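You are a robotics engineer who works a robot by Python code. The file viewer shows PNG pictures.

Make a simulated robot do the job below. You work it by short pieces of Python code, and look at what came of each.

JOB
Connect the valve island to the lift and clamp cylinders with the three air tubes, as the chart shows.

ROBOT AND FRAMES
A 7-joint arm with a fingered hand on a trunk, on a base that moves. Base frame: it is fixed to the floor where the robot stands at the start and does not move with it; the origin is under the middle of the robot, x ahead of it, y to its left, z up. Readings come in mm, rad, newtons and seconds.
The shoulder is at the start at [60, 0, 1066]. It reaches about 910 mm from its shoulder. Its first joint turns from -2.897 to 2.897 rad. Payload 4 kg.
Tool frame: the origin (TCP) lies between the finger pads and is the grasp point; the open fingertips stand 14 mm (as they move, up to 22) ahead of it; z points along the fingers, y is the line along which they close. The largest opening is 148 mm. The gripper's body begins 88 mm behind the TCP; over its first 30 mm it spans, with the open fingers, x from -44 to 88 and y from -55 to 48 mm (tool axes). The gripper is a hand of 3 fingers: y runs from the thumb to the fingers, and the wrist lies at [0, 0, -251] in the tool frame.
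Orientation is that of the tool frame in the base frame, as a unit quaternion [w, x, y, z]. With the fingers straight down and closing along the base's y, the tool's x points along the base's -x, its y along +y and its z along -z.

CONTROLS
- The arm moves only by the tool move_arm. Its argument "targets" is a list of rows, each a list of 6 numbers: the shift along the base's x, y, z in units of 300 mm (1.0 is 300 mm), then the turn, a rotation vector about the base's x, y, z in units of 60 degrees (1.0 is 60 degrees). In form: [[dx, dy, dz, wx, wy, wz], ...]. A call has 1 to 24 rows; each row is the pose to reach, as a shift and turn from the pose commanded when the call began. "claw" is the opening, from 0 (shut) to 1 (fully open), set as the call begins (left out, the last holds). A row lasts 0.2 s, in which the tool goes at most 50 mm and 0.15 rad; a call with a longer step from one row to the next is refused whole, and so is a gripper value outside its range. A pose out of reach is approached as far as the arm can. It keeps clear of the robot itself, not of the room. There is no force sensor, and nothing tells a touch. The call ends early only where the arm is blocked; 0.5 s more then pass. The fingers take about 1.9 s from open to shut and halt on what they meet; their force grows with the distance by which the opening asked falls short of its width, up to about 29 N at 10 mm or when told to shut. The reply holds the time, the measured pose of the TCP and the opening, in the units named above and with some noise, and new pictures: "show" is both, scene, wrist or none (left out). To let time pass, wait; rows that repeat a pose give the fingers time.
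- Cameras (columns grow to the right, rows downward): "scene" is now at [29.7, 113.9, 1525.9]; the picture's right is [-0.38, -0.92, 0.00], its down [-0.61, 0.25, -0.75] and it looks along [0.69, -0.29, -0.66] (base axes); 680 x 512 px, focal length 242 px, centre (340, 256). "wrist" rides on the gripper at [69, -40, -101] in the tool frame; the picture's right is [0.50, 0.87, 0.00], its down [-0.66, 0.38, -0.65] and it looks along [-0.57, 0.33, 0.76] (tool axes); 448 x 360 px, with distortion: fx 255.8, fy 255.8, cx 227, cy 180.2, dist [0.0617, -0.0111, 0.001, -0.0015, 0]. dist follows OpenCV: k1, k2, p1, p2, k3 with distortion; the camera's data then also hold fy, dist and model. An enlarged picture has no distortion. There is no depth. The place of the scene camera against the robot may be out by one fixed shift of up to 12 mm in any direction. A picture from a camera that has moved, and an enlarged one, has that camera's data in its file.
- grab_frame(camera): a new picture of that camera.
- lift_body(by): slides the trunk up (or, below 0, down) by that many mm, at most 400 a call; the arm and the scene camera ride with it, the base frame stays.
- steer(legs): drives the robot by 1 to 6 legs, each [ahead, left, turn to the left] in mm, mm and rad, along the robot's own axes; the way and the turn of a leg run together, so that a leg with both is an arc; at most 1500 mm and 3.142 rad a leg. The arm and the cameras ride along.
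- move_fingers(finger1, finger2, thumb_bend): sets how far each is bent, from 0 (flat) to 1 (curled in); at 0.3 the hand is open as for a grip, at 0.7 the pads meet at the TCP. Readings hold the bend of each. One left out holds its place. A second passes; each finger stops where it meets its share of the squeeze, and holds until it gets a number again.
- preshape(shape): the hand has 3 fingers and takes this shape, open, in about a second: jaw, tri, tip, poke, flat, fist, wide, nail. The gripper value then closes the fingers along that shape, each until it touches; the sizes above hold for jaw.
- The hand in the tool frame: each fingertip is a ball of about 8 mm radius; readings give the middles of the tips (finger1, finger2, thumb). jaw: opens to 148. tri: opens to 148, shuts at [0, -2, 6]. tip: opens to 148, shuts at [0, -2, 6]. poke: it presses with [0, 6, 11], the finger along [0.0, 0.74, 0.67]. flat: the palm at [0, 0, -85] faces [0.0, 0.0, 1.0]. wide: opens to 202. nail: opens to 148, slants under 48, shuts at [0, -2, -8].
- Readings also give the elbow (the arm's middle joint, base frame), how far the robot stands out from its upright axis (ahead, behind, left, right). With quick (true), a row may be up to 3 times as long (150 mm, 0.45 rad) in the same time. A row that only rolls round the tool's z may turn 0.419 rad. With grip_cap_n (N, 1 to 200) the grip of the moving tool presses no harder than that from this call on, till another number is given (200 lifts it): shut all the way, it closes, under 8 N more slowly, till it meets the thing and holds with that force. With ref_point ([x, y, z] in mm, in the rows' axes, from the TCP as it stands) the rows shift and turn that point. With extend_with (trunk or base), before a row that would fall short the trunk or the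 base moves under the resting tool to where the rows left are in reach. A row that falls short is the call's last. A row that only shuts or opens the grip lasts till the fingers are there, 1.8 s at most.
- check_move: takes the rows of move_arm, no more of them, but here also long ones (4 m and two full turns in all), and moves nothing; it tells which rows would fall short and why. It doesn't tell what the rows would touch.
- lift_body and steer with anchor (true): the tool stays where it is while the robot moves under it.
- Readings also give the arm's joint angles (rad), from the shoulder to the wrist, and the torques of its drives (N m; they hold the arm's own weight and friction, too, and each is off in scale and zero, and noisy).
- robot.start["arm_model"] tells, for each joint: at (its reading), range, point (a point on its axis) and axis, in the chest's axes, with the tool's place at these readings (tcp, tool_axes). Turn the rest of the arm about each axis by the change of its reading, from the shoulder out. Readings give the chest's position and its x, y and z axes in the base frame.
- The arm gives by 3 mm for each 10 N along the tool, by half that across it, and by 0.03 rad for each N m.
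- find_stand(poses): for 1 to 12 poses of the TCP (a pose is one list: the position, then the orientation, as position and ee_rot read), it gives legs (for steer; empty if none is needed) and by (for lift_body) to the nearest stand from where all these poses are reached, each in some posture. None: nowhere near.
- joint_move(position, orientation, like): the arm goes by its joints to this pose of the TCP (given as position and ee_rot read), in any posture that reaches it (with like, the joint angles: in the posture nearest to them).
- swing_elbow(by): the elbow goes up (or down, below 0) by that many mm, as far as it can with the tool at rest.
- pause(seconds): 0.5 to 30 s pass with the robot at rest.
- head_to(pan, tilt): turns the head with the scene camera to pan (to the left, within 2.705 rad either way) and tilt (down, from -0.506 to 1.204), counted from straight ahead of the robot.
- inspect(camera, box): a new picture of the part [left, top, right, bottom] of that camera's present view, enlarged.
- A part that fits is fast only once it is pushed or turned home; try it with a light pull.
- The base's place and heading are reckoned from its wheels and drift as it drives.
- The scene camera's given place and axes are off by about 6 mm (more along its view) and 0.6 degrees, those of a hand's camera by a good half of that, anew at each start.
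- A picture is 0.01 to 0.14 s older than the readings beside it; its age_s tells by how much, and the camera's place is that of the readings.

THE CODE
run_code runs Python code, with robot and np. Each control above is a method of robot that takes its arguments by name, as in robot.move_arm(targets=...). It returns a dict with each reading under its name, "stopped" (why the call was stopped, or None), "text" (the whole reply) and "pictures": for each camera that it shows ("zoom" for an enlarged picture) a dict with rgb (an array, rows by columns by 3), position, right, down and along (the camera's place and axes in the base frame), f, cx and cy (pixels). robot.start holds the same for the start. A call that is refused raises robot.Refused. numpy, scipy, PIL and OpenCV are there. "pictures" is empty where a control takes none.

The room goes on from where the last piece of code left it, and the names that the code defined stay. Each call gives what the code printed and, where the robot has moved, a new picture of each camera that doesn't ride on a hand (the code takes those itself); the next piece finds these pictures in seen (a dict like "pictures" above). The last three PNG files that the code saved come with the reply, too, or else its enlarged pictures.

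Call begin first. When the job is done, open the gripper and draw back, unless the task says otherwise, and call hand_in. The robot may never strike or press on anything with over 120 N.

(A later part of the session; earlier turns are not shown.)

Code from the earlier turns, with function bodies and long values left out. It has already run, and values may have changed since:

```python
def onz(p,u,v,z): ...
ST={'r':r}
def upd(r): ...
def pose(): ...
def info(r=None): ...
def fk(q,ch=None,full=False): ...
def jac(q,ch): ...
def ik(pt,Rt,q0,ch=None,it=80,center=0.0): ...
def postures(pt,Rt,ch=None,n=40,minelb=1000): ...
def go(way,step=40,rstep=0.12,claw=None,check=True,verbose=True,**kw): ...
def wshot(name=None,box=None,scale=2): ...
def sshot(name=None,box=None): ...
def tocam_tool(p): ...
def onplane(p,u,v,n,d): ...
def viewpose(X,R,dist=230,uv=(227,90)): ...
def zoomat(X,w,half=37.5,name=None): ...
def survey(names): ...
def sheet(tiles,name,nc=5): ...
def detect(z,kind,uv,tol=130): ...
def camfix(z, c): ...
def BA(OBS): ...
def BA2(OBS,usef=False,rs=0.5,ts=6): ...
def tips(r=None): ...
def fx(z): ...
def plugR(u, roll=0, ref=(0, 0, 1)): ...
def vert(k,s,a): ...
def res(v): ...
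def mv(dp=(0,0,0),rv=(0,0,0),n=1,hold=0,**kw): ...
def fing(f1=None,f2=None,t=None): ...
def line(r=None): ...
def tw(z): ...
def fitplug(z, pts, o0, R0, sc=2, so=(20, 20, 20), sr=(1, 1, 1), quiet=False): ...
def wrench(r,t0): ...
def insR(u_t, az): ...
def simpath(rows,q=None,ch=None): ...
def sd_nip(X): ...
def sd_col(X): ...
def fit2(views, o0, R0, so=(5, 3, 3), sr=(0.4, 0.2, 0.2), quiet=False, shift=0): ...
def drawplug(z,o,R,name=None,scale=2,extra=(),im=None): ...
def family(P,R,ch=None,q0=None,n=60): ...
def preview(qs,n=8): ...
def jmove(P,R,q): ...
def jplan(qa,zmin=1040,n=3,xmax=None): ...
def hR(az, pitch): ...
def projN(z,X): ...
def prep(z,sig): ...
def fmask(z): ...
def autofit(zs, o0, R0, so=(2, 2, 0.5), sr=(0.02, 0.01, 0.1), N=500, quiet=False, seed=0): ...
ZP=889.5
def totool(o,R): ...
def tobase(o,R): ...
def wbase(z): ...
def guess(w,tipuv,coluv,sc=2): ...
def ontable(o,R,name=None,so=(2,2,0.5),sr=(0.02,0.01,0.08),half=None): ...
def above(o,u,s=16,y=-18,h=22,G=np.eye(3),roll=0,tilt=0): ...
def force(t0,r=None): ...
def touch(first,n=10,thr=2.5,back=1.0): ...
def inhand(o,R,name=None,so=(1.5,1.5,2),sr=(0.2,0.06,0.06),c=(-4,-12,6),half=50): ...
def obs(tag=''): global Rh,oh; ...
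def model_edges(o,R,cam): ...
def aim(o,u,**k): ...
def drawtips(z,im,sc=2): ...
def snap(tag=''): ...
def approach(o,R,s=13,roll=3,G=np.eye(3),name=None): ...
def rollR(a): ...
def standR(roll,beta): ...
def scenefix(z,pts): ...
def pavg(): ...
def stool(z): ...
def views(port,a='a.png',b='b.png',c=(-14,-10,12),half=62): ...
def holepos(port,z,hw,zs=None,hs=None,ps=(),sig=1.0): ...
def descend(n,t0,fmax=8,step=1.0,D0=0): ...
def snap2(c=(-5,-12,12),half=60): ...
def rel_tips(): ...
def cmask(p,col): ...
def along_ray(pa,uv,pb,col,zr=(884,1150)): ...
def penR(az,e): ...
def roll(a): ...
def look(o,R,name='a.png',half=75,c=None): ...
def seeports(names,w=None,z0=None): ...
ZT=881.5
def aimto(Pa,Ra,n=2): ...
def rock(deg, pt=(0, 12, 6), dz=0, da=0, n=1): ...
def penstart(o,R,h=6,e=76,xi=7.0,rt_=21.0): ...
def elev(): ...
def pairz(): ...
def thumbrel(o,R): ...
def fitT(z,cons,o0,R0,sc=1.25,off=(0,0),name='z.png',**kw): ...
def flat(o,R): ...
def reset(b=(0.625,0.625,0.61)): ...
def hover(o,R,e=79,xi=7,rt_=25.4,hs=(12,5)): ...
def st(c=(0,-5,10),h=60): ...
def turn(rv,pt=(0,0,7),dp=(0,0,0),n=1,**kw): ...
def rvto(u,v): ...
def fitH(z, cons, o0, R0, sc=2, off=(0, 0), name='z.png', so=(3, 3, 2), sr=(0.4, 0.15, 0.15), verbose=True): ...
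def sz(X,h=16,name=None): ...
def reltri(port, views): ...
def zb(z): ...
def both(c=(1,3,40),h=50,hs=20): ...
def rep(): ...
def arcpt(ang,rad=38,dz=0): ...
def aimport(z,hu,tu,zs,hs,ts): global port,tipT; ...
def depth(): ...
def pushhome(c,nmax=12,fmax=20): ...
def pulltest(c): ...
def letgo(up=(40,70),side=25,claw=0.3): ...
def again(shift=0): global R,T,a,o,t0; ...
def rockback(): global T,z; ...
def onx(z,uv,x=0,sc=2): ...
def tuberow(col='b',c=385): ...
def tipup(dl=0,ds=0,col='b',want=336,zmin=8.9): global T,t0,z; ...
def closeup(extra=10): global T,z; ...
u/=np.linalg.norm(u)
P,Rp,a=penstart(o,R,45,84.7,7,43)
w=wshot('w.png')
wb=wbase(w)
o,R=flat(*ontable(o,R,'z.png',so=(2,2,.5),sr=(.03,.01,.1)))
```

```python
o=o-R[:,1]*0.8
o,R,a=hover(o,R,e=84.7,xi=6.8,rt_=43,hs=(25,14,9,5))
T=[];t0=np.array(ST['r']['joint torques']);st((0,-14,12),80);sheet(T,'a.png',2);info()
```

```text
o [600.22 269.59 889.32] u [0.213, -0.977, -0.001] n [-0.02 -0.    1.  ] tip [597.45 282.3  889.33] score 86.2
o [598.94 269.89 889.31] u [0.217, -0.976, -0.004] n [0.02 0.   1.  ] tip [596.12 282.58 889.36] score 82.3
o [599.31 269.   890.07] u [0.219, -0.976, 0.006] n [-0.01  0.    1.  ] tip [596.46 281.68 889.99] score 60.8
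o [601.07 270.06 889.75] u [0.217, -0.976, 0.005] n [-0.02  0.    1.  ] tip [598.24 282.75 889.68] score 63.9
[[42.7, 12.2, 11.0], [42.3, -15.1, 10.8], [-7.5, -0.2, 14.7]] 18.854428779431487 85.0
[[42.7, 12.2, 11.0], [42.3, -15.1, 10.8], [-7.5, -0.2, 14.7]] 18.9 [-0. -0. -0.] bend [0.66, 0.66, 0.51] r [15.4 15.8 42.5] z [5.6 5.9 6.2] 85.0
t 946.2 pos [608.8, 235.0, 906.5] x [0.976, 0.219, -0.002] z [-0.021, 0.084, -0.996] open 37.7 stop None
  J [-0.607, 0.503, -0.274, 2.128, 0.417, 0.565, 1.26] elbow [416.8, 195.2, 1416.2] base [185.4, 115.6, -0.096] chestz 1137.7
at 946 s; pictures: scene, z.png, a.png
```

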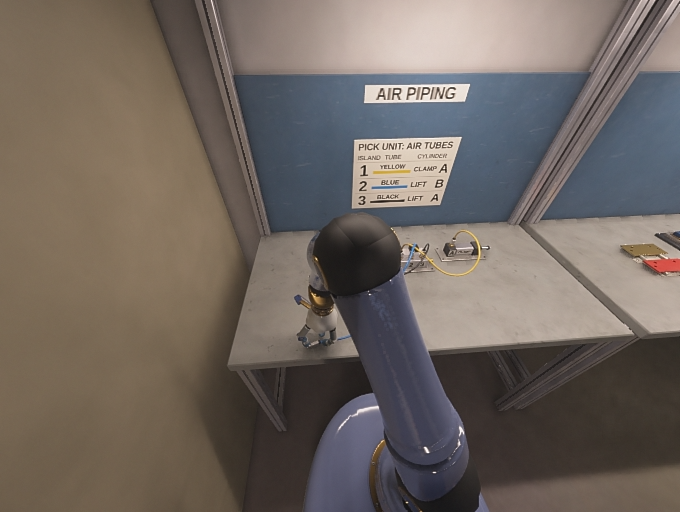

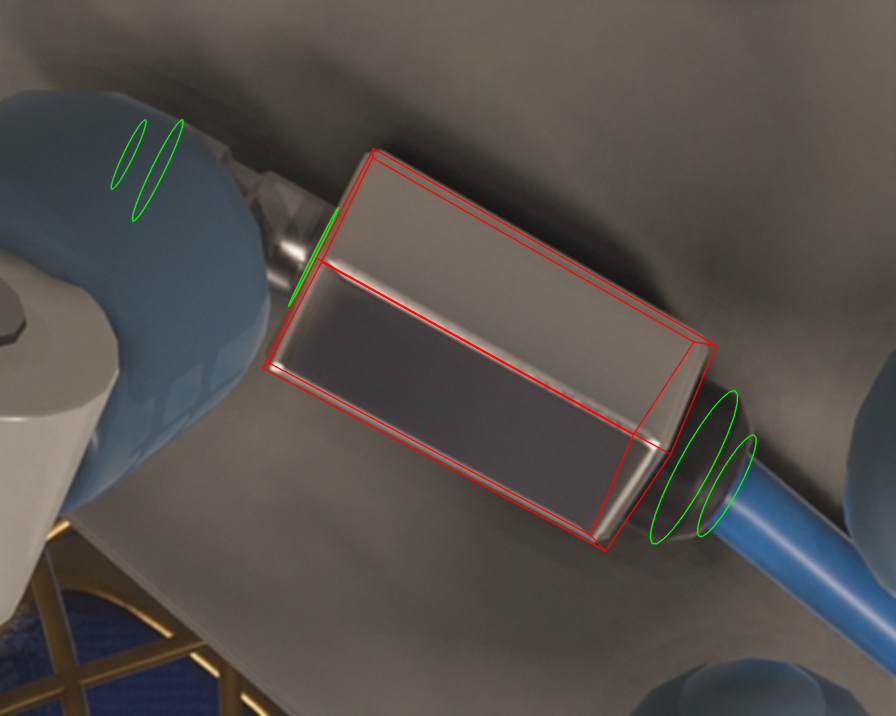

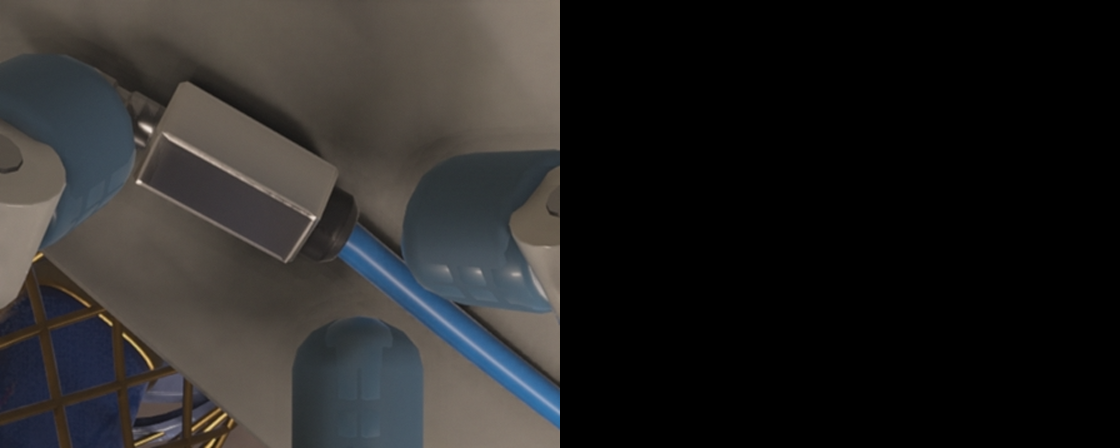

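```python
T=[]
mv([0,0,-(pairz()-13.5)],n=3);t0=np.array(ST['r']['joint torques']);st((0,-14,12),80);print(tuberow('b'))
mv([0,0,-(pairz()-9.8)],n=3);st((0,-14,12),80);print(tuberow('b'))
sheet(T,'a.png',2)
```

```text
[[43.8, 11.7, 6.8], [43.4, -15.6, 6.6], [-6.3, -0.8, 10.6]] 14.7 [-0. -0. -0.] bend [0.66, 0.66, 0.51] r [15.4 15.8 42.5] z [5.6 5.9 6.2] 85.0
(np.int64(272), np.int64(303))
[[42.4, 10.7, 3.5], [42.2, -15.9, 3.4], [-7.7, -1.9, 7.6]] 11.5 [0.3 0.7 3.3] bend [0.66, 0.66, 0.51] r [15.4 15.3 42.5] z [5.6 5.7 6.2] 84.7
(np.int64(290), np.int64(316))
at 948 s; pictures: scene, a.png
```

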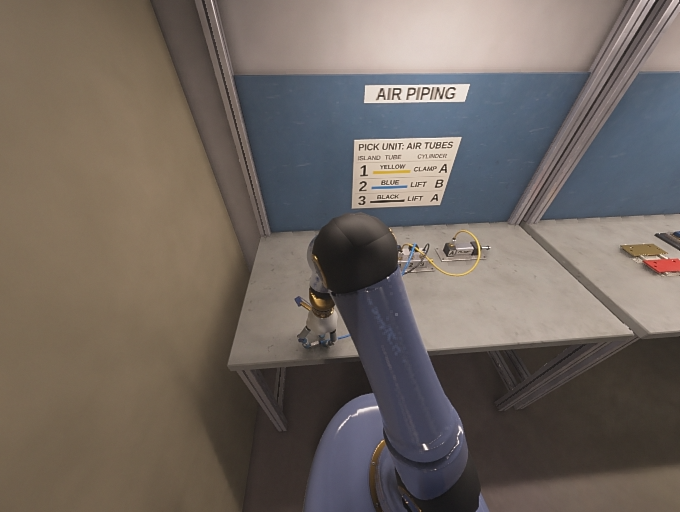

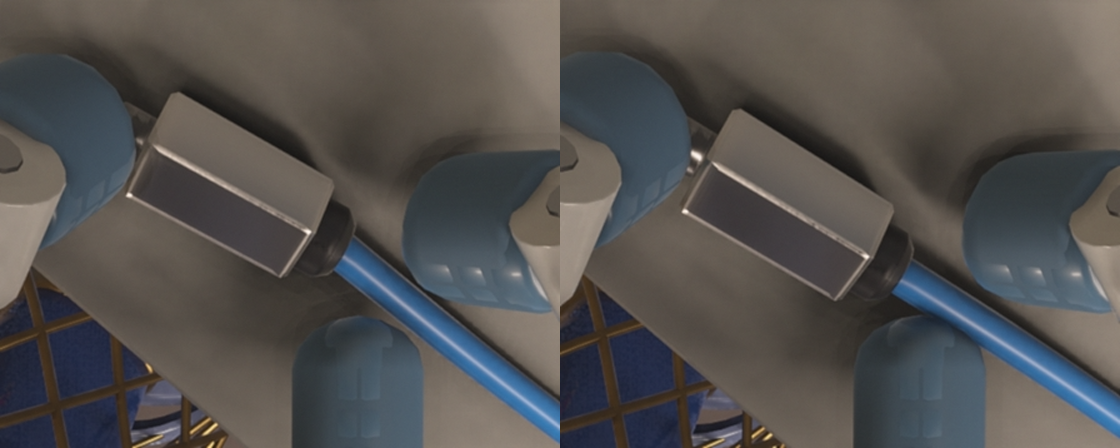

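```python
T=[]
mv(R[:,1]*0.8+[0,0,-1.5],n=2);st((0,-14,12),80);print(tuberow('b'))
for i in range(2):
    tr=tuberow('b')
    if (tr and tr[1]>=338) or pairz()<8.9: break
    mv([0,0,-1.0],n=1);st((0,-14,12),80);print(tuberow('b'))
sheet(T,'a.png',2)
```

```text
[[42.2, 11.3, 3.3], [42.7, -16.1, 2.8], [-7.3, -2.0, 8.3]] 11.1 [-0.9  1.6  6.7] bend [0.66, 0.66, 0.51] r [15.4 16.4 42. ] z [5.6 6.1 5.5] 84.5
(np.int64(291), np.int64(319))
[[42.9, 11.4, 3.0], [43.4, -16.0, 2.5], [-8.0, -2.2, 8.1]] 10.7 [-1.2  1.8  8.5] bend [0.66, 0.66, 0.51] r [15.4 16.4 43.4] z [5.6 6.1 5.5] 84.5
(np.int64(291), np.int64(320))
[[42.8, 12.5, 2.4], [43.3, -13.9, 2.1], [-8.1, -1.1, 7.5]] 10.2 [ 0.   1.6 10.3] bend [0.66, 0.66, 0.51] r [15.4 15.5 43.4] z [5.6 5.9 5.5] 84.5
(np.int64(296), np.int64(320))
at 950 s; pictures: scene, a.png
```

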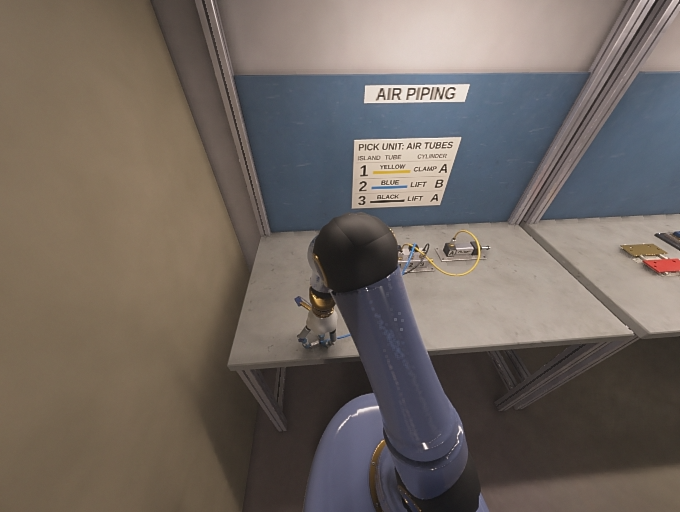

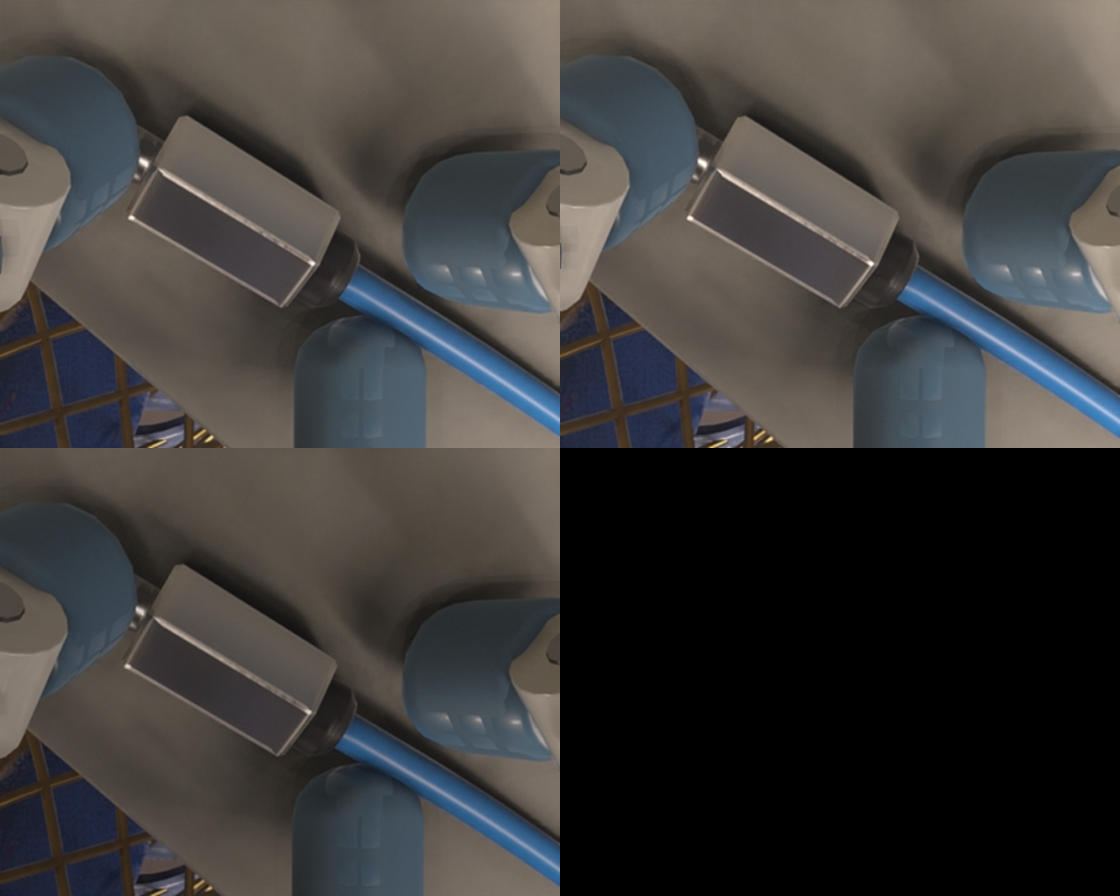

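```python
print(np.array(ST['r']['joint torques'])-t0);info()
am=robot.start['arm_model'];print(am if not isinstance(am,dict) else {k:(v if k!='joints' else [j['range'] for j in v]) for k,v in am.items()})
w=wshot('w.png')
zs=sz(o+R[:,0]*15,22,'b.png')
```

```text
[ 0.49  3.57 -0.12  2.42 -0.44 -0.25 -0.03]
t 949.6 pos [608.6, 235.8, 898.5] x [0.976, 0.219, -0.001] z [-0.022, 0.094, -0.995] open 36.9 stop None
  J [-0.581, 0.525, -0.25, 2.128, 0.442, 0.543, 1.23] elbow [426.0, 196.2, 1409.5] base [185.4, 115.6, -0.096] chestz 1137.4
{'at': [0.1775, -0.28606, -0.74508, 1.79717, -0.19251, 1.55753, -2.46999], 'range': [[-2.86234, 2.86234], [-1.46608, 2.05949], [-2.56563, 2.56563], [0.03491, 2.56563], [-2.86234, 2.86234], [-2.00713, 2.00713], [-3.00197, 3.00197]], 'point': [[60.0, 0.0, -161.7], [60.1, 0.0, 0.2], [32.0, 5.0, 97.1], [-12.4, -12.2, 330.7], [46.8, -97.9, 365.1], [183.6, -270.1, 362.2], [183.6, -270.0, 292.2]], 'axis': [[0.0, 0.0, -1.0], [0.1765, 0.9843, 0.0], [-0.2777, 0.0498, 0.9594], [0.77, 0.6087, 0.1913], [0.6221, -0.7828, -0.0133], [0.7829, 0.6222, 0.0], [0.0, 0.0, -1.0]], 'slides': [False, False, False, False, False, False, False], 'tcp': [183.6, -270.0, 111.5], 'tool_axes': [[-1.0, 0.0001, 0.0], [0.0001, 1.0, 0.0], [0.0, 0.0, -1.0]]}
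at 950 s; pictures: w.png, b.png
```

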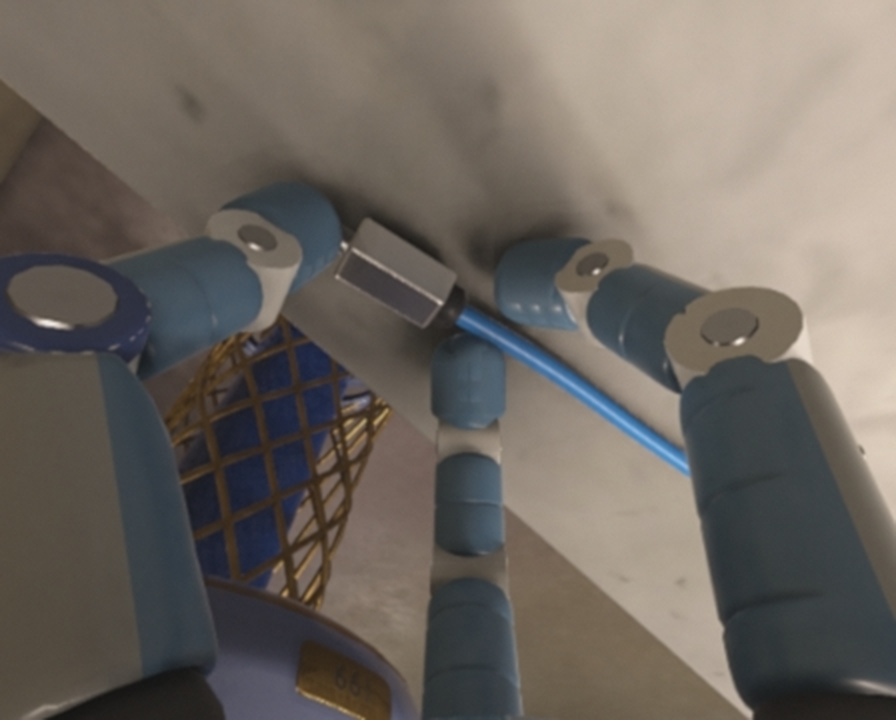

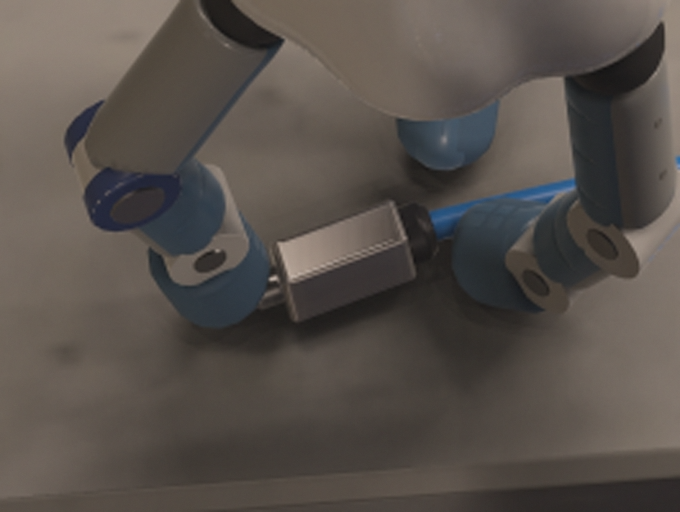

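```python
T=[]
mv([0,0,1.5],n=1);st((0,-14,12),80);print(tuberow('b'))
mv(a*1.5,n=2);st((0,-14,12),80);print(tuberow('b'))
tr=tuberow('b')
if tr[1]<338 and pairz()>9:
    mv(a*1.2,n=2);st((0,-14,12),80);print(tuberow('b'))
sheet(T,'a.png',2)
```

```text
[[43.6, 12.5, 2.5], [43.9, -15.0, 2.6], [-7.3, -1.0, 7.5]] 10.5 [-0.6  1.8  5.3] bend [0.66, 0.66, 0.51] r [15.4 16.3 43.4] z [5.6 5.5 5.5] 84.5
(np.int64(294), np.int64(320))
[[42.7, 12.4, 2.6], [42.5, -13.7, 2.2], [-7.3, -0.2, 6.9]] 10.4 [-0.5 -0.1  5.8] bend [0.66, 0.66, 0.51] r [15.4 14.9 42.4] z [5.6 6.1 6.1] 84.6
(np.int64(292), np.int64(321))
[[41.3, 12.0, 2.4], [41.8, -13.6, 2.2], [-7.7, -1.0, 7.8]] 10.3 [-0.6 -1.3  6.3] bend [0.66, 0.66, 0.51] r [15.4 14.8 41.5] z [5.6 5.8 4.9] 84.6
(np.int64(293), np.int64(321))
at 951 s; pictures: scene, a.png
```

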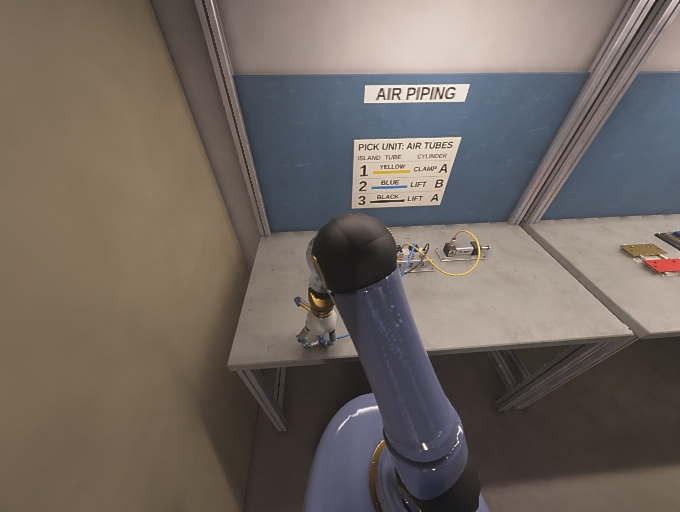

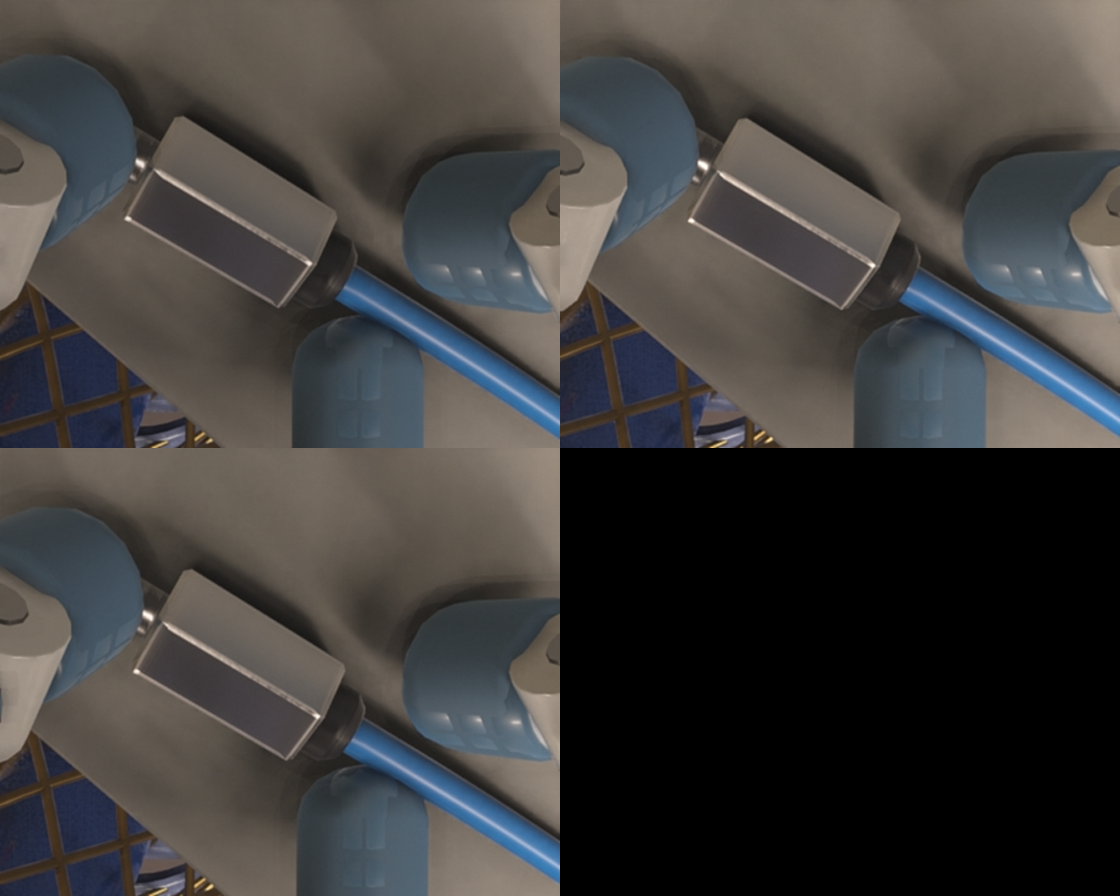

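```python
T=[]
mv(-a*1.5+[0,0,3.0],n=2);st((0,-14,12),80);print(tuberow('b'))
rock(3.0,pt=(0,7.5,6),n=3);st((0,-14,12),80);print(tuberow('b'))
sheet(T,'a.png',2)
```

```text
[[40.3, 12.1, 3.4], [40.9, -15.4, 1.7], [-8.7, -0.9, 8.6]] 10.5 [0.1 1.  1.8] bend [0.66, 0.66, 0.51] r [15.4 16.5 41.5] z [5.6 7.3 4.9] 84.8
(np.int64(289), np.int64(319))
[[41.2, 12.7, 4.4], [41.8, -14.8, 2.8], [-8.7, -0.8, 6.6]] 11.6 [-0.   1.6  3.4] bend [0.66, 0.66, 0.51] r [15.4 16.5 42.1] z [5.6 7.3 5.5] 87.7
(np.int64(292), np.int64(324))
at 953 s; pictures: scene, a.png
```

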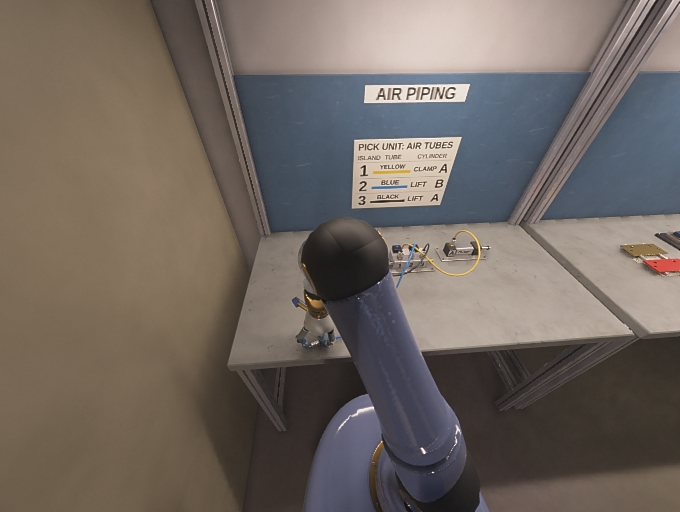

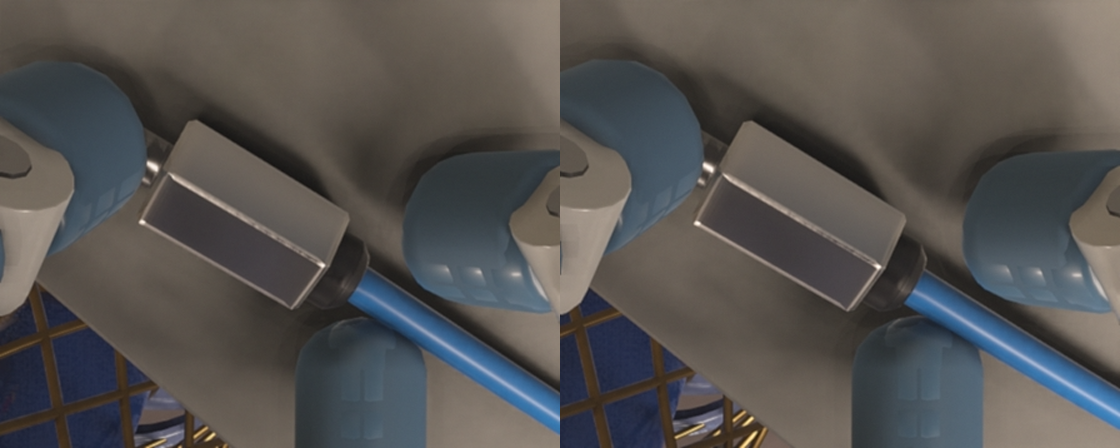

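```python
mv([0,0,20],n=3)
mv(n=1,claw=0.3);upd(robot.pause(seconds=0.5));fing(0.665,0.665,0.513);upd(robot.pause(seconds=1));fing(0.665,0.665,0.513);print(tips())
w=wshot('w.png')
o,R=flat(*ontable(o,R,'z.png',so=(2.5,2,0.5),sr=(0.03,0.01,0.12)))
zs=sz(o+R[:,0]*25,26,'b.png')
```

```text
bend [0.66, 0.66, 0.51] r [15.5 14.5 43.3] z [6.7 6.1 5.9]
o [602.28 269.65 889.9 ] u [0.05, -0.999, 0.001] n [-0.04 -0.    1.  ] tip [601.64 282.63 889.89] score 77.9
at 958 s; pictures: scene, w.png, z.png, b.png
```

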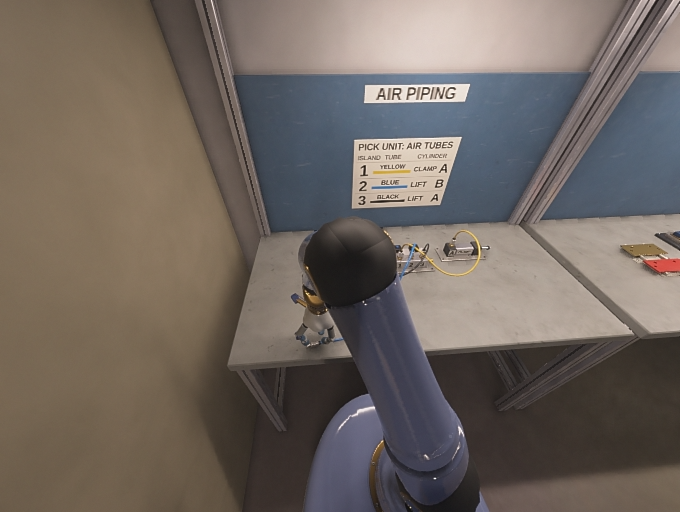

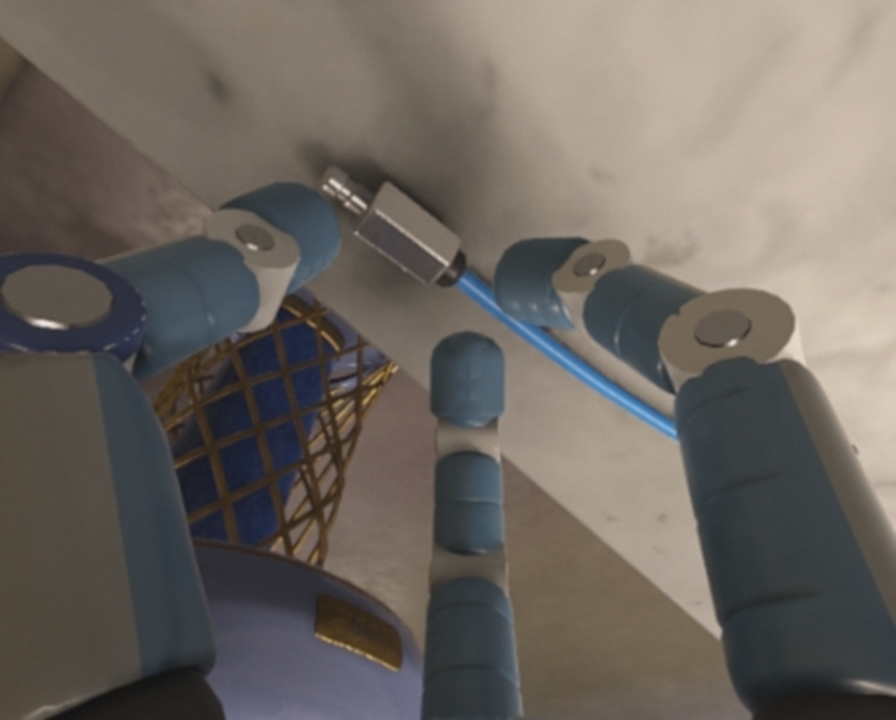

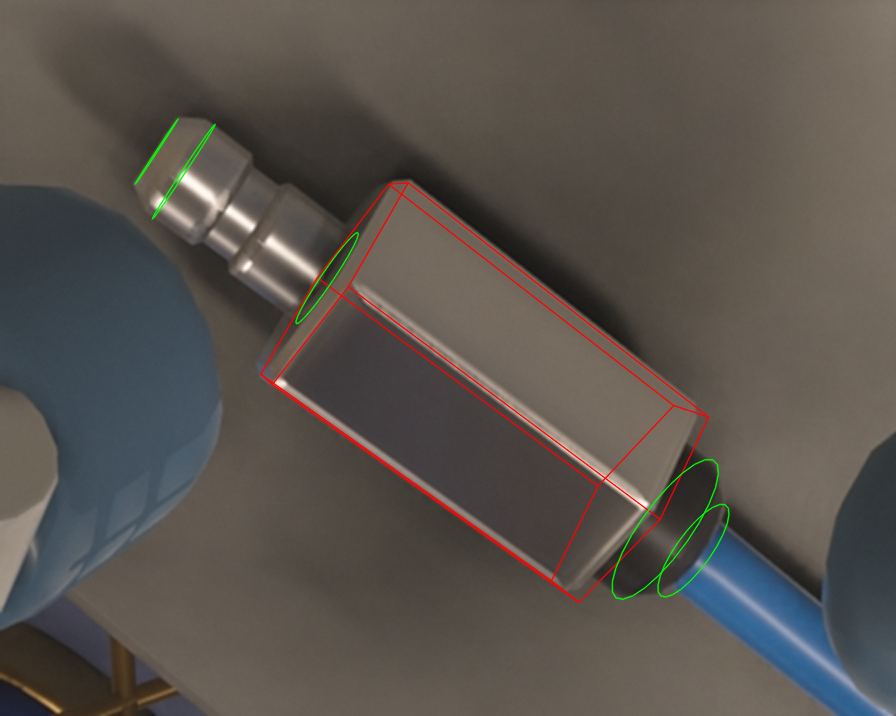

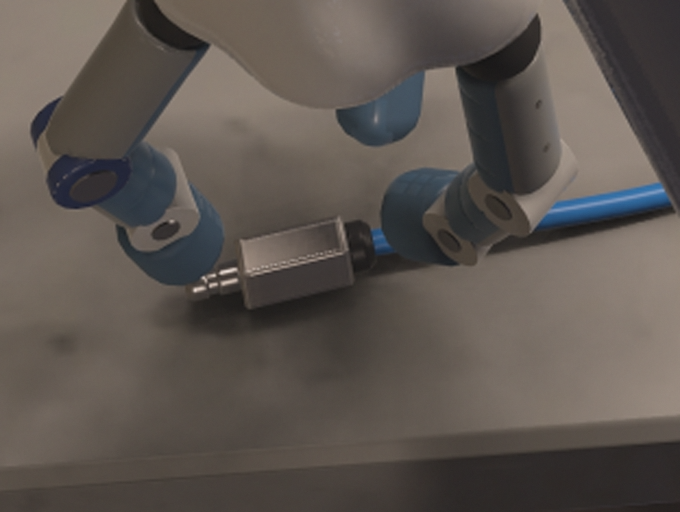

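```python
o,R,a=hover(o,R,e=85.2,xi=7.0,rt_=43.3,hs=(14,9,5))
T=[];t0=np.array(ST['r']['joint torques']);st((0,-14,12),80)
mv([0,0,-(pairz()-13.5)],n=3);t0=np.array(ST['r']['joint torques']);st((0,-14,12),80);print(tuberow('b'))
sheet(T,'a.png',2)
```

```text
o [602.03 268.9  889.52] u [0.039, -0.999, -0.002] n [ 0.02 -0.    1.  ] tip [601.52 281.89 889.55] score 88.5
o [602.21 269.18 890.  ] u [0.049, -0.999, -0.01] n [ 0.03 -0.01  1.  ] tip [601.57 282.16 890.13] score 83.6
o [602.24 270.53 889.85] u [0.054, -0.999, 0.004] n [0.02 0.01 1.  ] tip [601.54 283.51 889.79] score 67.7
[[45.0, 12.8, 9.5], [43.4, -12.7, 10.2], [-6.8, -0.7, 14.9]] 17.862275776237652 85.0
[[45.0, 12.8, 9.5], [43.4, -12.7, 10.2], [-6.8, -0.7, 14.9]] 17.9 [-0. -0. -0.] bend [0.66, 0.66, 0.51] r [15.5 14.5 43.3] z [6.7 6.1 5.9] 85.0
[[45.0, 12.5, 5.5], [43.4, -13.0, 6.2], [-6.9, -1.0, 10.8]] 13.8 [-0. -0. -0.] bend [0.66, 0.66, 0.51] r [15.5 14.5 43.3] z [6.7 6.1 5.9] 85.0
(np.int64(266), np.int64(297))
at 962 s; pictures: scene, z.png, a.png
```

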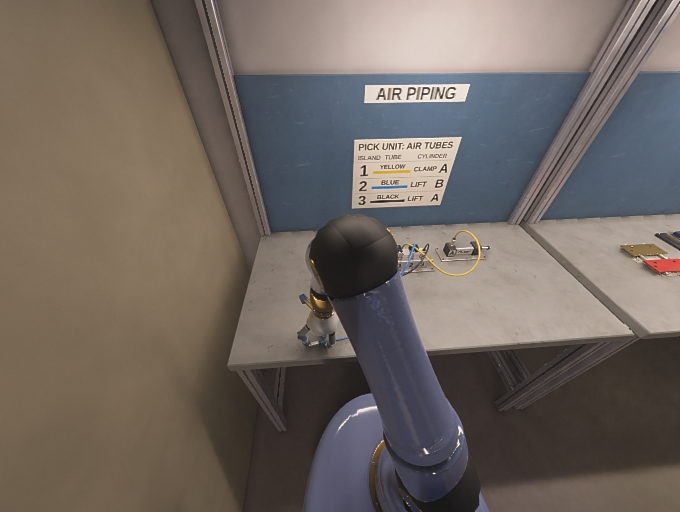

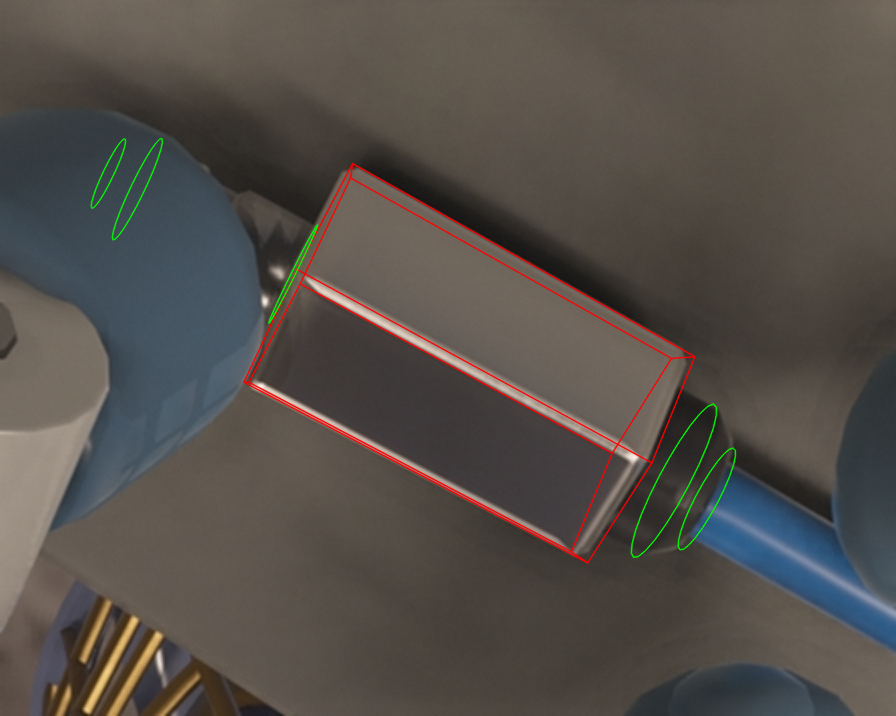

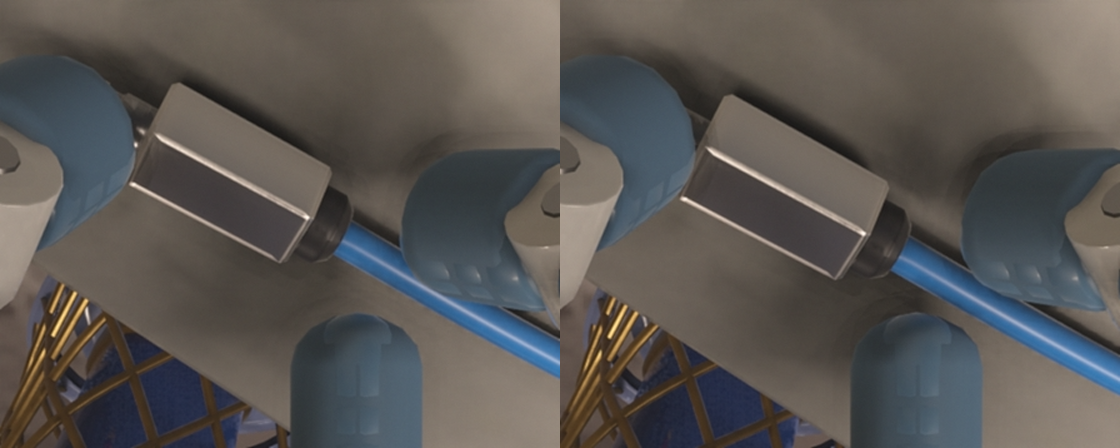

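```python
T=[]
mv(a*0.8+[0,0,-(pairz()-10.3)],n=3);st((0,-14,12),80);print(tuberow('b'))
for i in range(3):
    tr=tuberow('b')
    if (tr and tr[1]>=338) or pairz()<8.9 or force(t0)[2]>7: break
    mv(a*0.4+[0,0,-1.0],n=1);st((0,-14,12),80);print(tuberow('b'))
sheet(T,'a.png',2)
```

```text
[[43.9, 12.0, 2.3], [42.9, -12.8, 2.2], [-7.0, 0.5, 5.9]] 10.3 [0.3 0.8 1.3] bend [0.66, 0.66, 0.52] r [14.6 14.5 42.9] z [5.9 6.1 6.9] 84.8
(np.int64(291), np.int64(326))
[[43.9, 11.6, 1.4], [42.9, -13.8, 1.7], [-7.0, 0.1, 5.0]] 9.5 [-0.3  0.5  1.8] bend [0.66, 0.66, 0.52] r [14.6 15.  42.9] z [5.9 5.7 6.9] 84.8
(np.int64(335), np.int64(374))
at 965 s; pictures: scene, a.png
```

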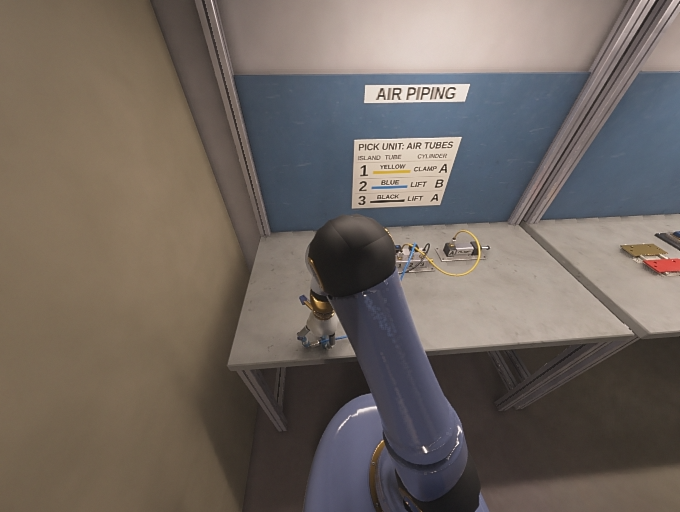

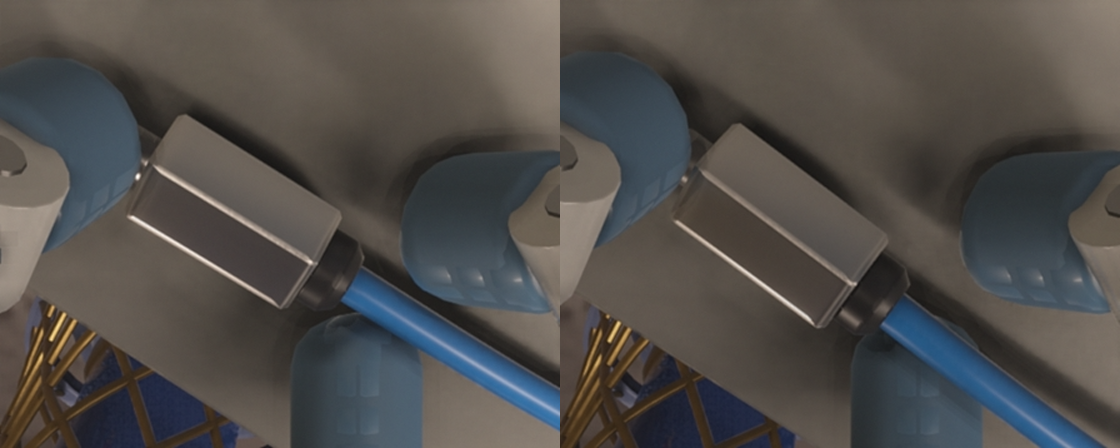

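```python
T=[]
fing(0.695,0.695,0.518);z=st((0,-14,12),80);print(tuberow('b'))
sheet(T,'a.png',2)
```

```text
[[40.4, 9.1, 0.9], [40.6, -9.4, 1.3], [-7.8, -0.1, 6.8]] 9.1 [-0.   0.  -0.9] bend [0.69, 0.68, 0.5] r [10.3 10.7 43.7] z [6.4 5.9 4.7] 85.0
(np.int64(313), np.int64(353))
at 966 s; pictures: scene, a.png
```

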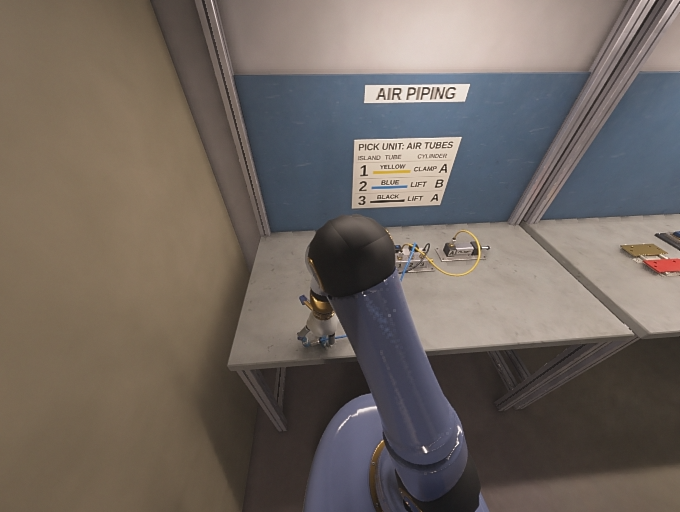

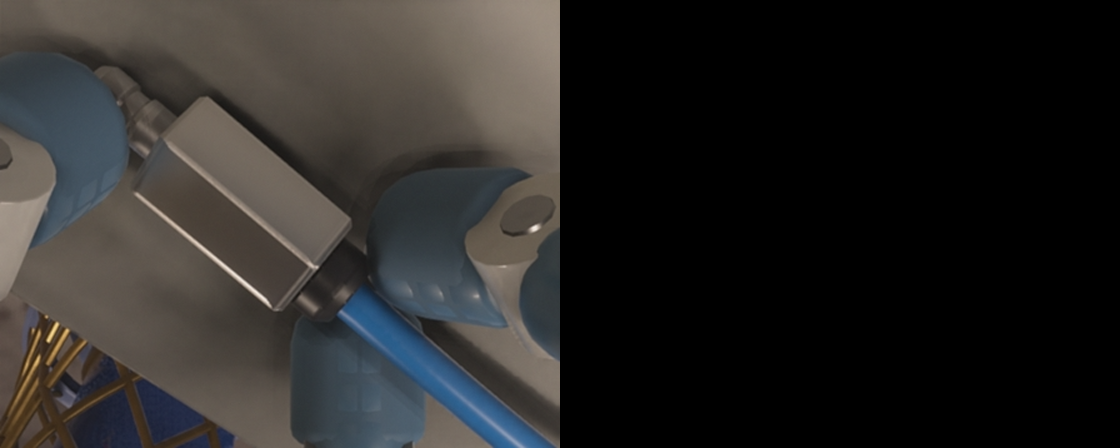

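```python
rockback()
```

```text
[[40.5, 8.9, 4.6], [40.8, -9.6, 5.0], [-6.7, 0.5, 17.7]] 12.8 [ 0.1 -0.9 -0. ] bend [0.69, 0.69, 0.5] r [10.3 10.7 44.1] z [6.4 5.9 6. ] 74.9
[[39.6, 9.6, 8.2], [40.0, -8.9, 8.4], [-2.6, 1.2, 32.9]] 16.3 [ 0.5 -2.3 -0.7] bend [0.69, 0.68, 0.5] r [10.3 10.7 44.1] z [6.4 5.9 6. ] 60.1
[[39.1, 6.6, 11.3], [38.8, -9.0, 12.1], [4.6, 0.9, 47.4]] 19.7 [ 0.9 -2.  -2.6] bend [0.69, 0.69, 0.5] r [ 8.3 10.7 44.1] z [6.3 5.9 6. ] 44.1
[[38.1, 8.5, 13.6], [37.5, -9.7, 14.2], [13.7, 0.4, 57.1]] 21.9 [ 1.8 -2.5 -3.5] bend [0.69, 0.69, 0.5] r [10.6 10.7 44.1] z [5.8 5.9 6. ] 29.1
t 972.7 pos [604.1, 230.2, 911.1] x [0.999, 0.043, -0.002] z [-0.039, 0.873, -0.486] open 34.8 stop None
  J [0.297, 0.833, 0.152, 2.08, 1.075, 1.054, 0.3] elbow [497.4, 10.2, 1339.2] base [185.4, 115.6, -0.096] chestz 1137.2
at 973 s; pictures: scene, a.png, z.png
```

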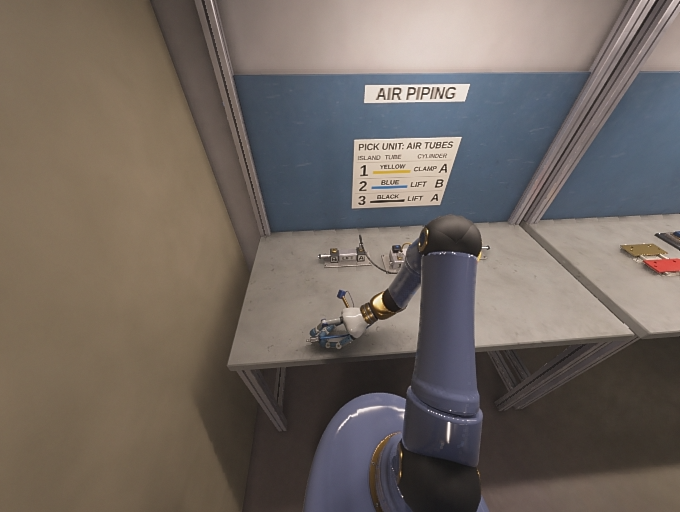

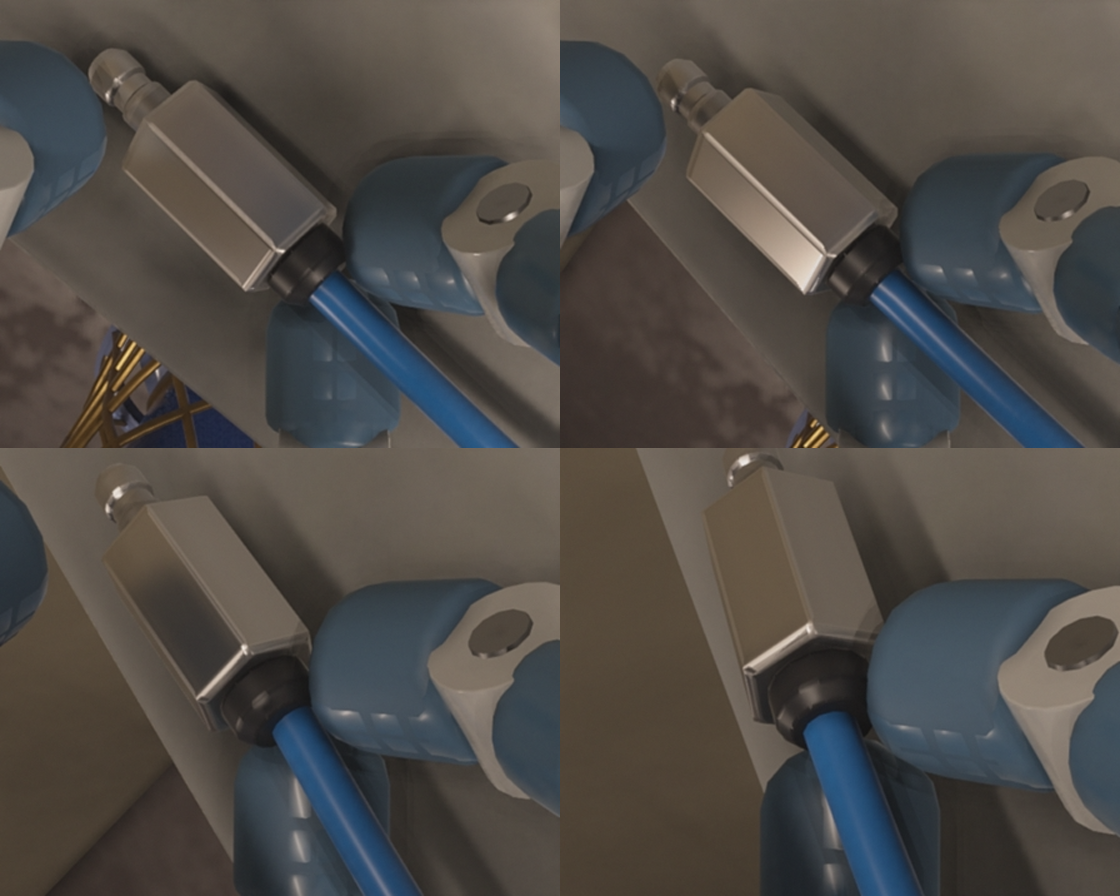

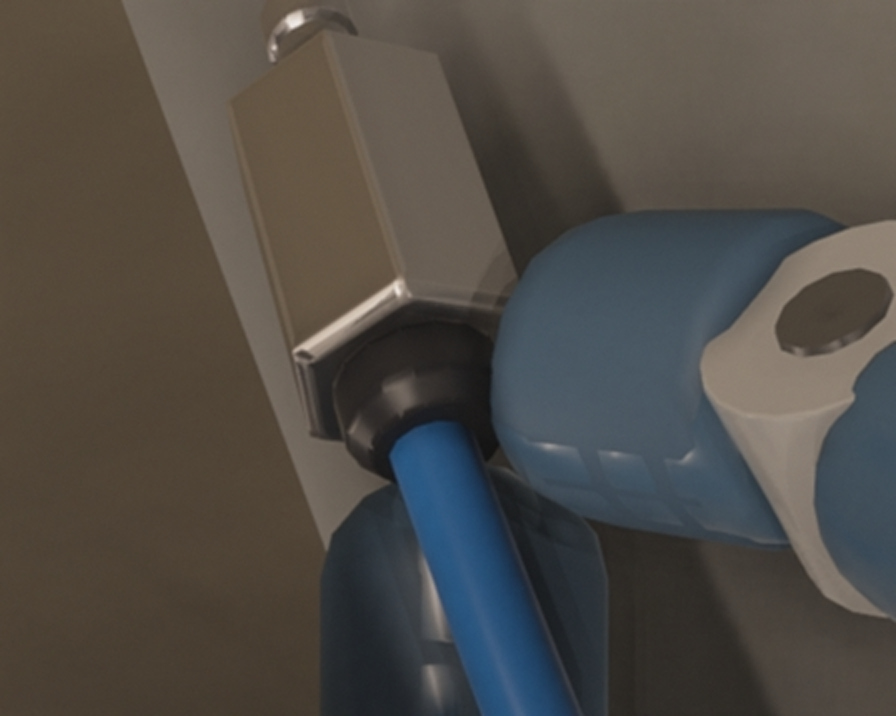

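```python
closeup(4)
```

```text
[[38.0, 8.1, 17.7], [37.6, -10.2, 18.2], [16.5, -0.4, 62.6]] 26.0 [ 1.7 -2.3 -4.4] bend [0.69, 0.69, 0.5] r [10.6 10.7 44.1] z [5.8 5.9 6. ] 25.3
[[36.5, 6.5, 19.6], [37.7, -8.8, 19.9], [30.3, 0.6, 37.8]] 27.7 [ 1.7 -2.8 -4. ] bend [0.7, 0.7, 0.65] r [ 7.6  9.1 15.7] z [6.5 5.2 4.3] 25.3
[[37.2, 5.3, 20.9], [37.4, -7.0, 19.8], [29.4, -0.7, 35.2]] 28.3 [ 1.8 -2.5 -4.1] bend [0.7, 0.7, 0.67] r [ 6.2  7.5 13.8] z [5.3 5.6 6.2] 25.3
at 978 s; pictures: scene, a.png
```

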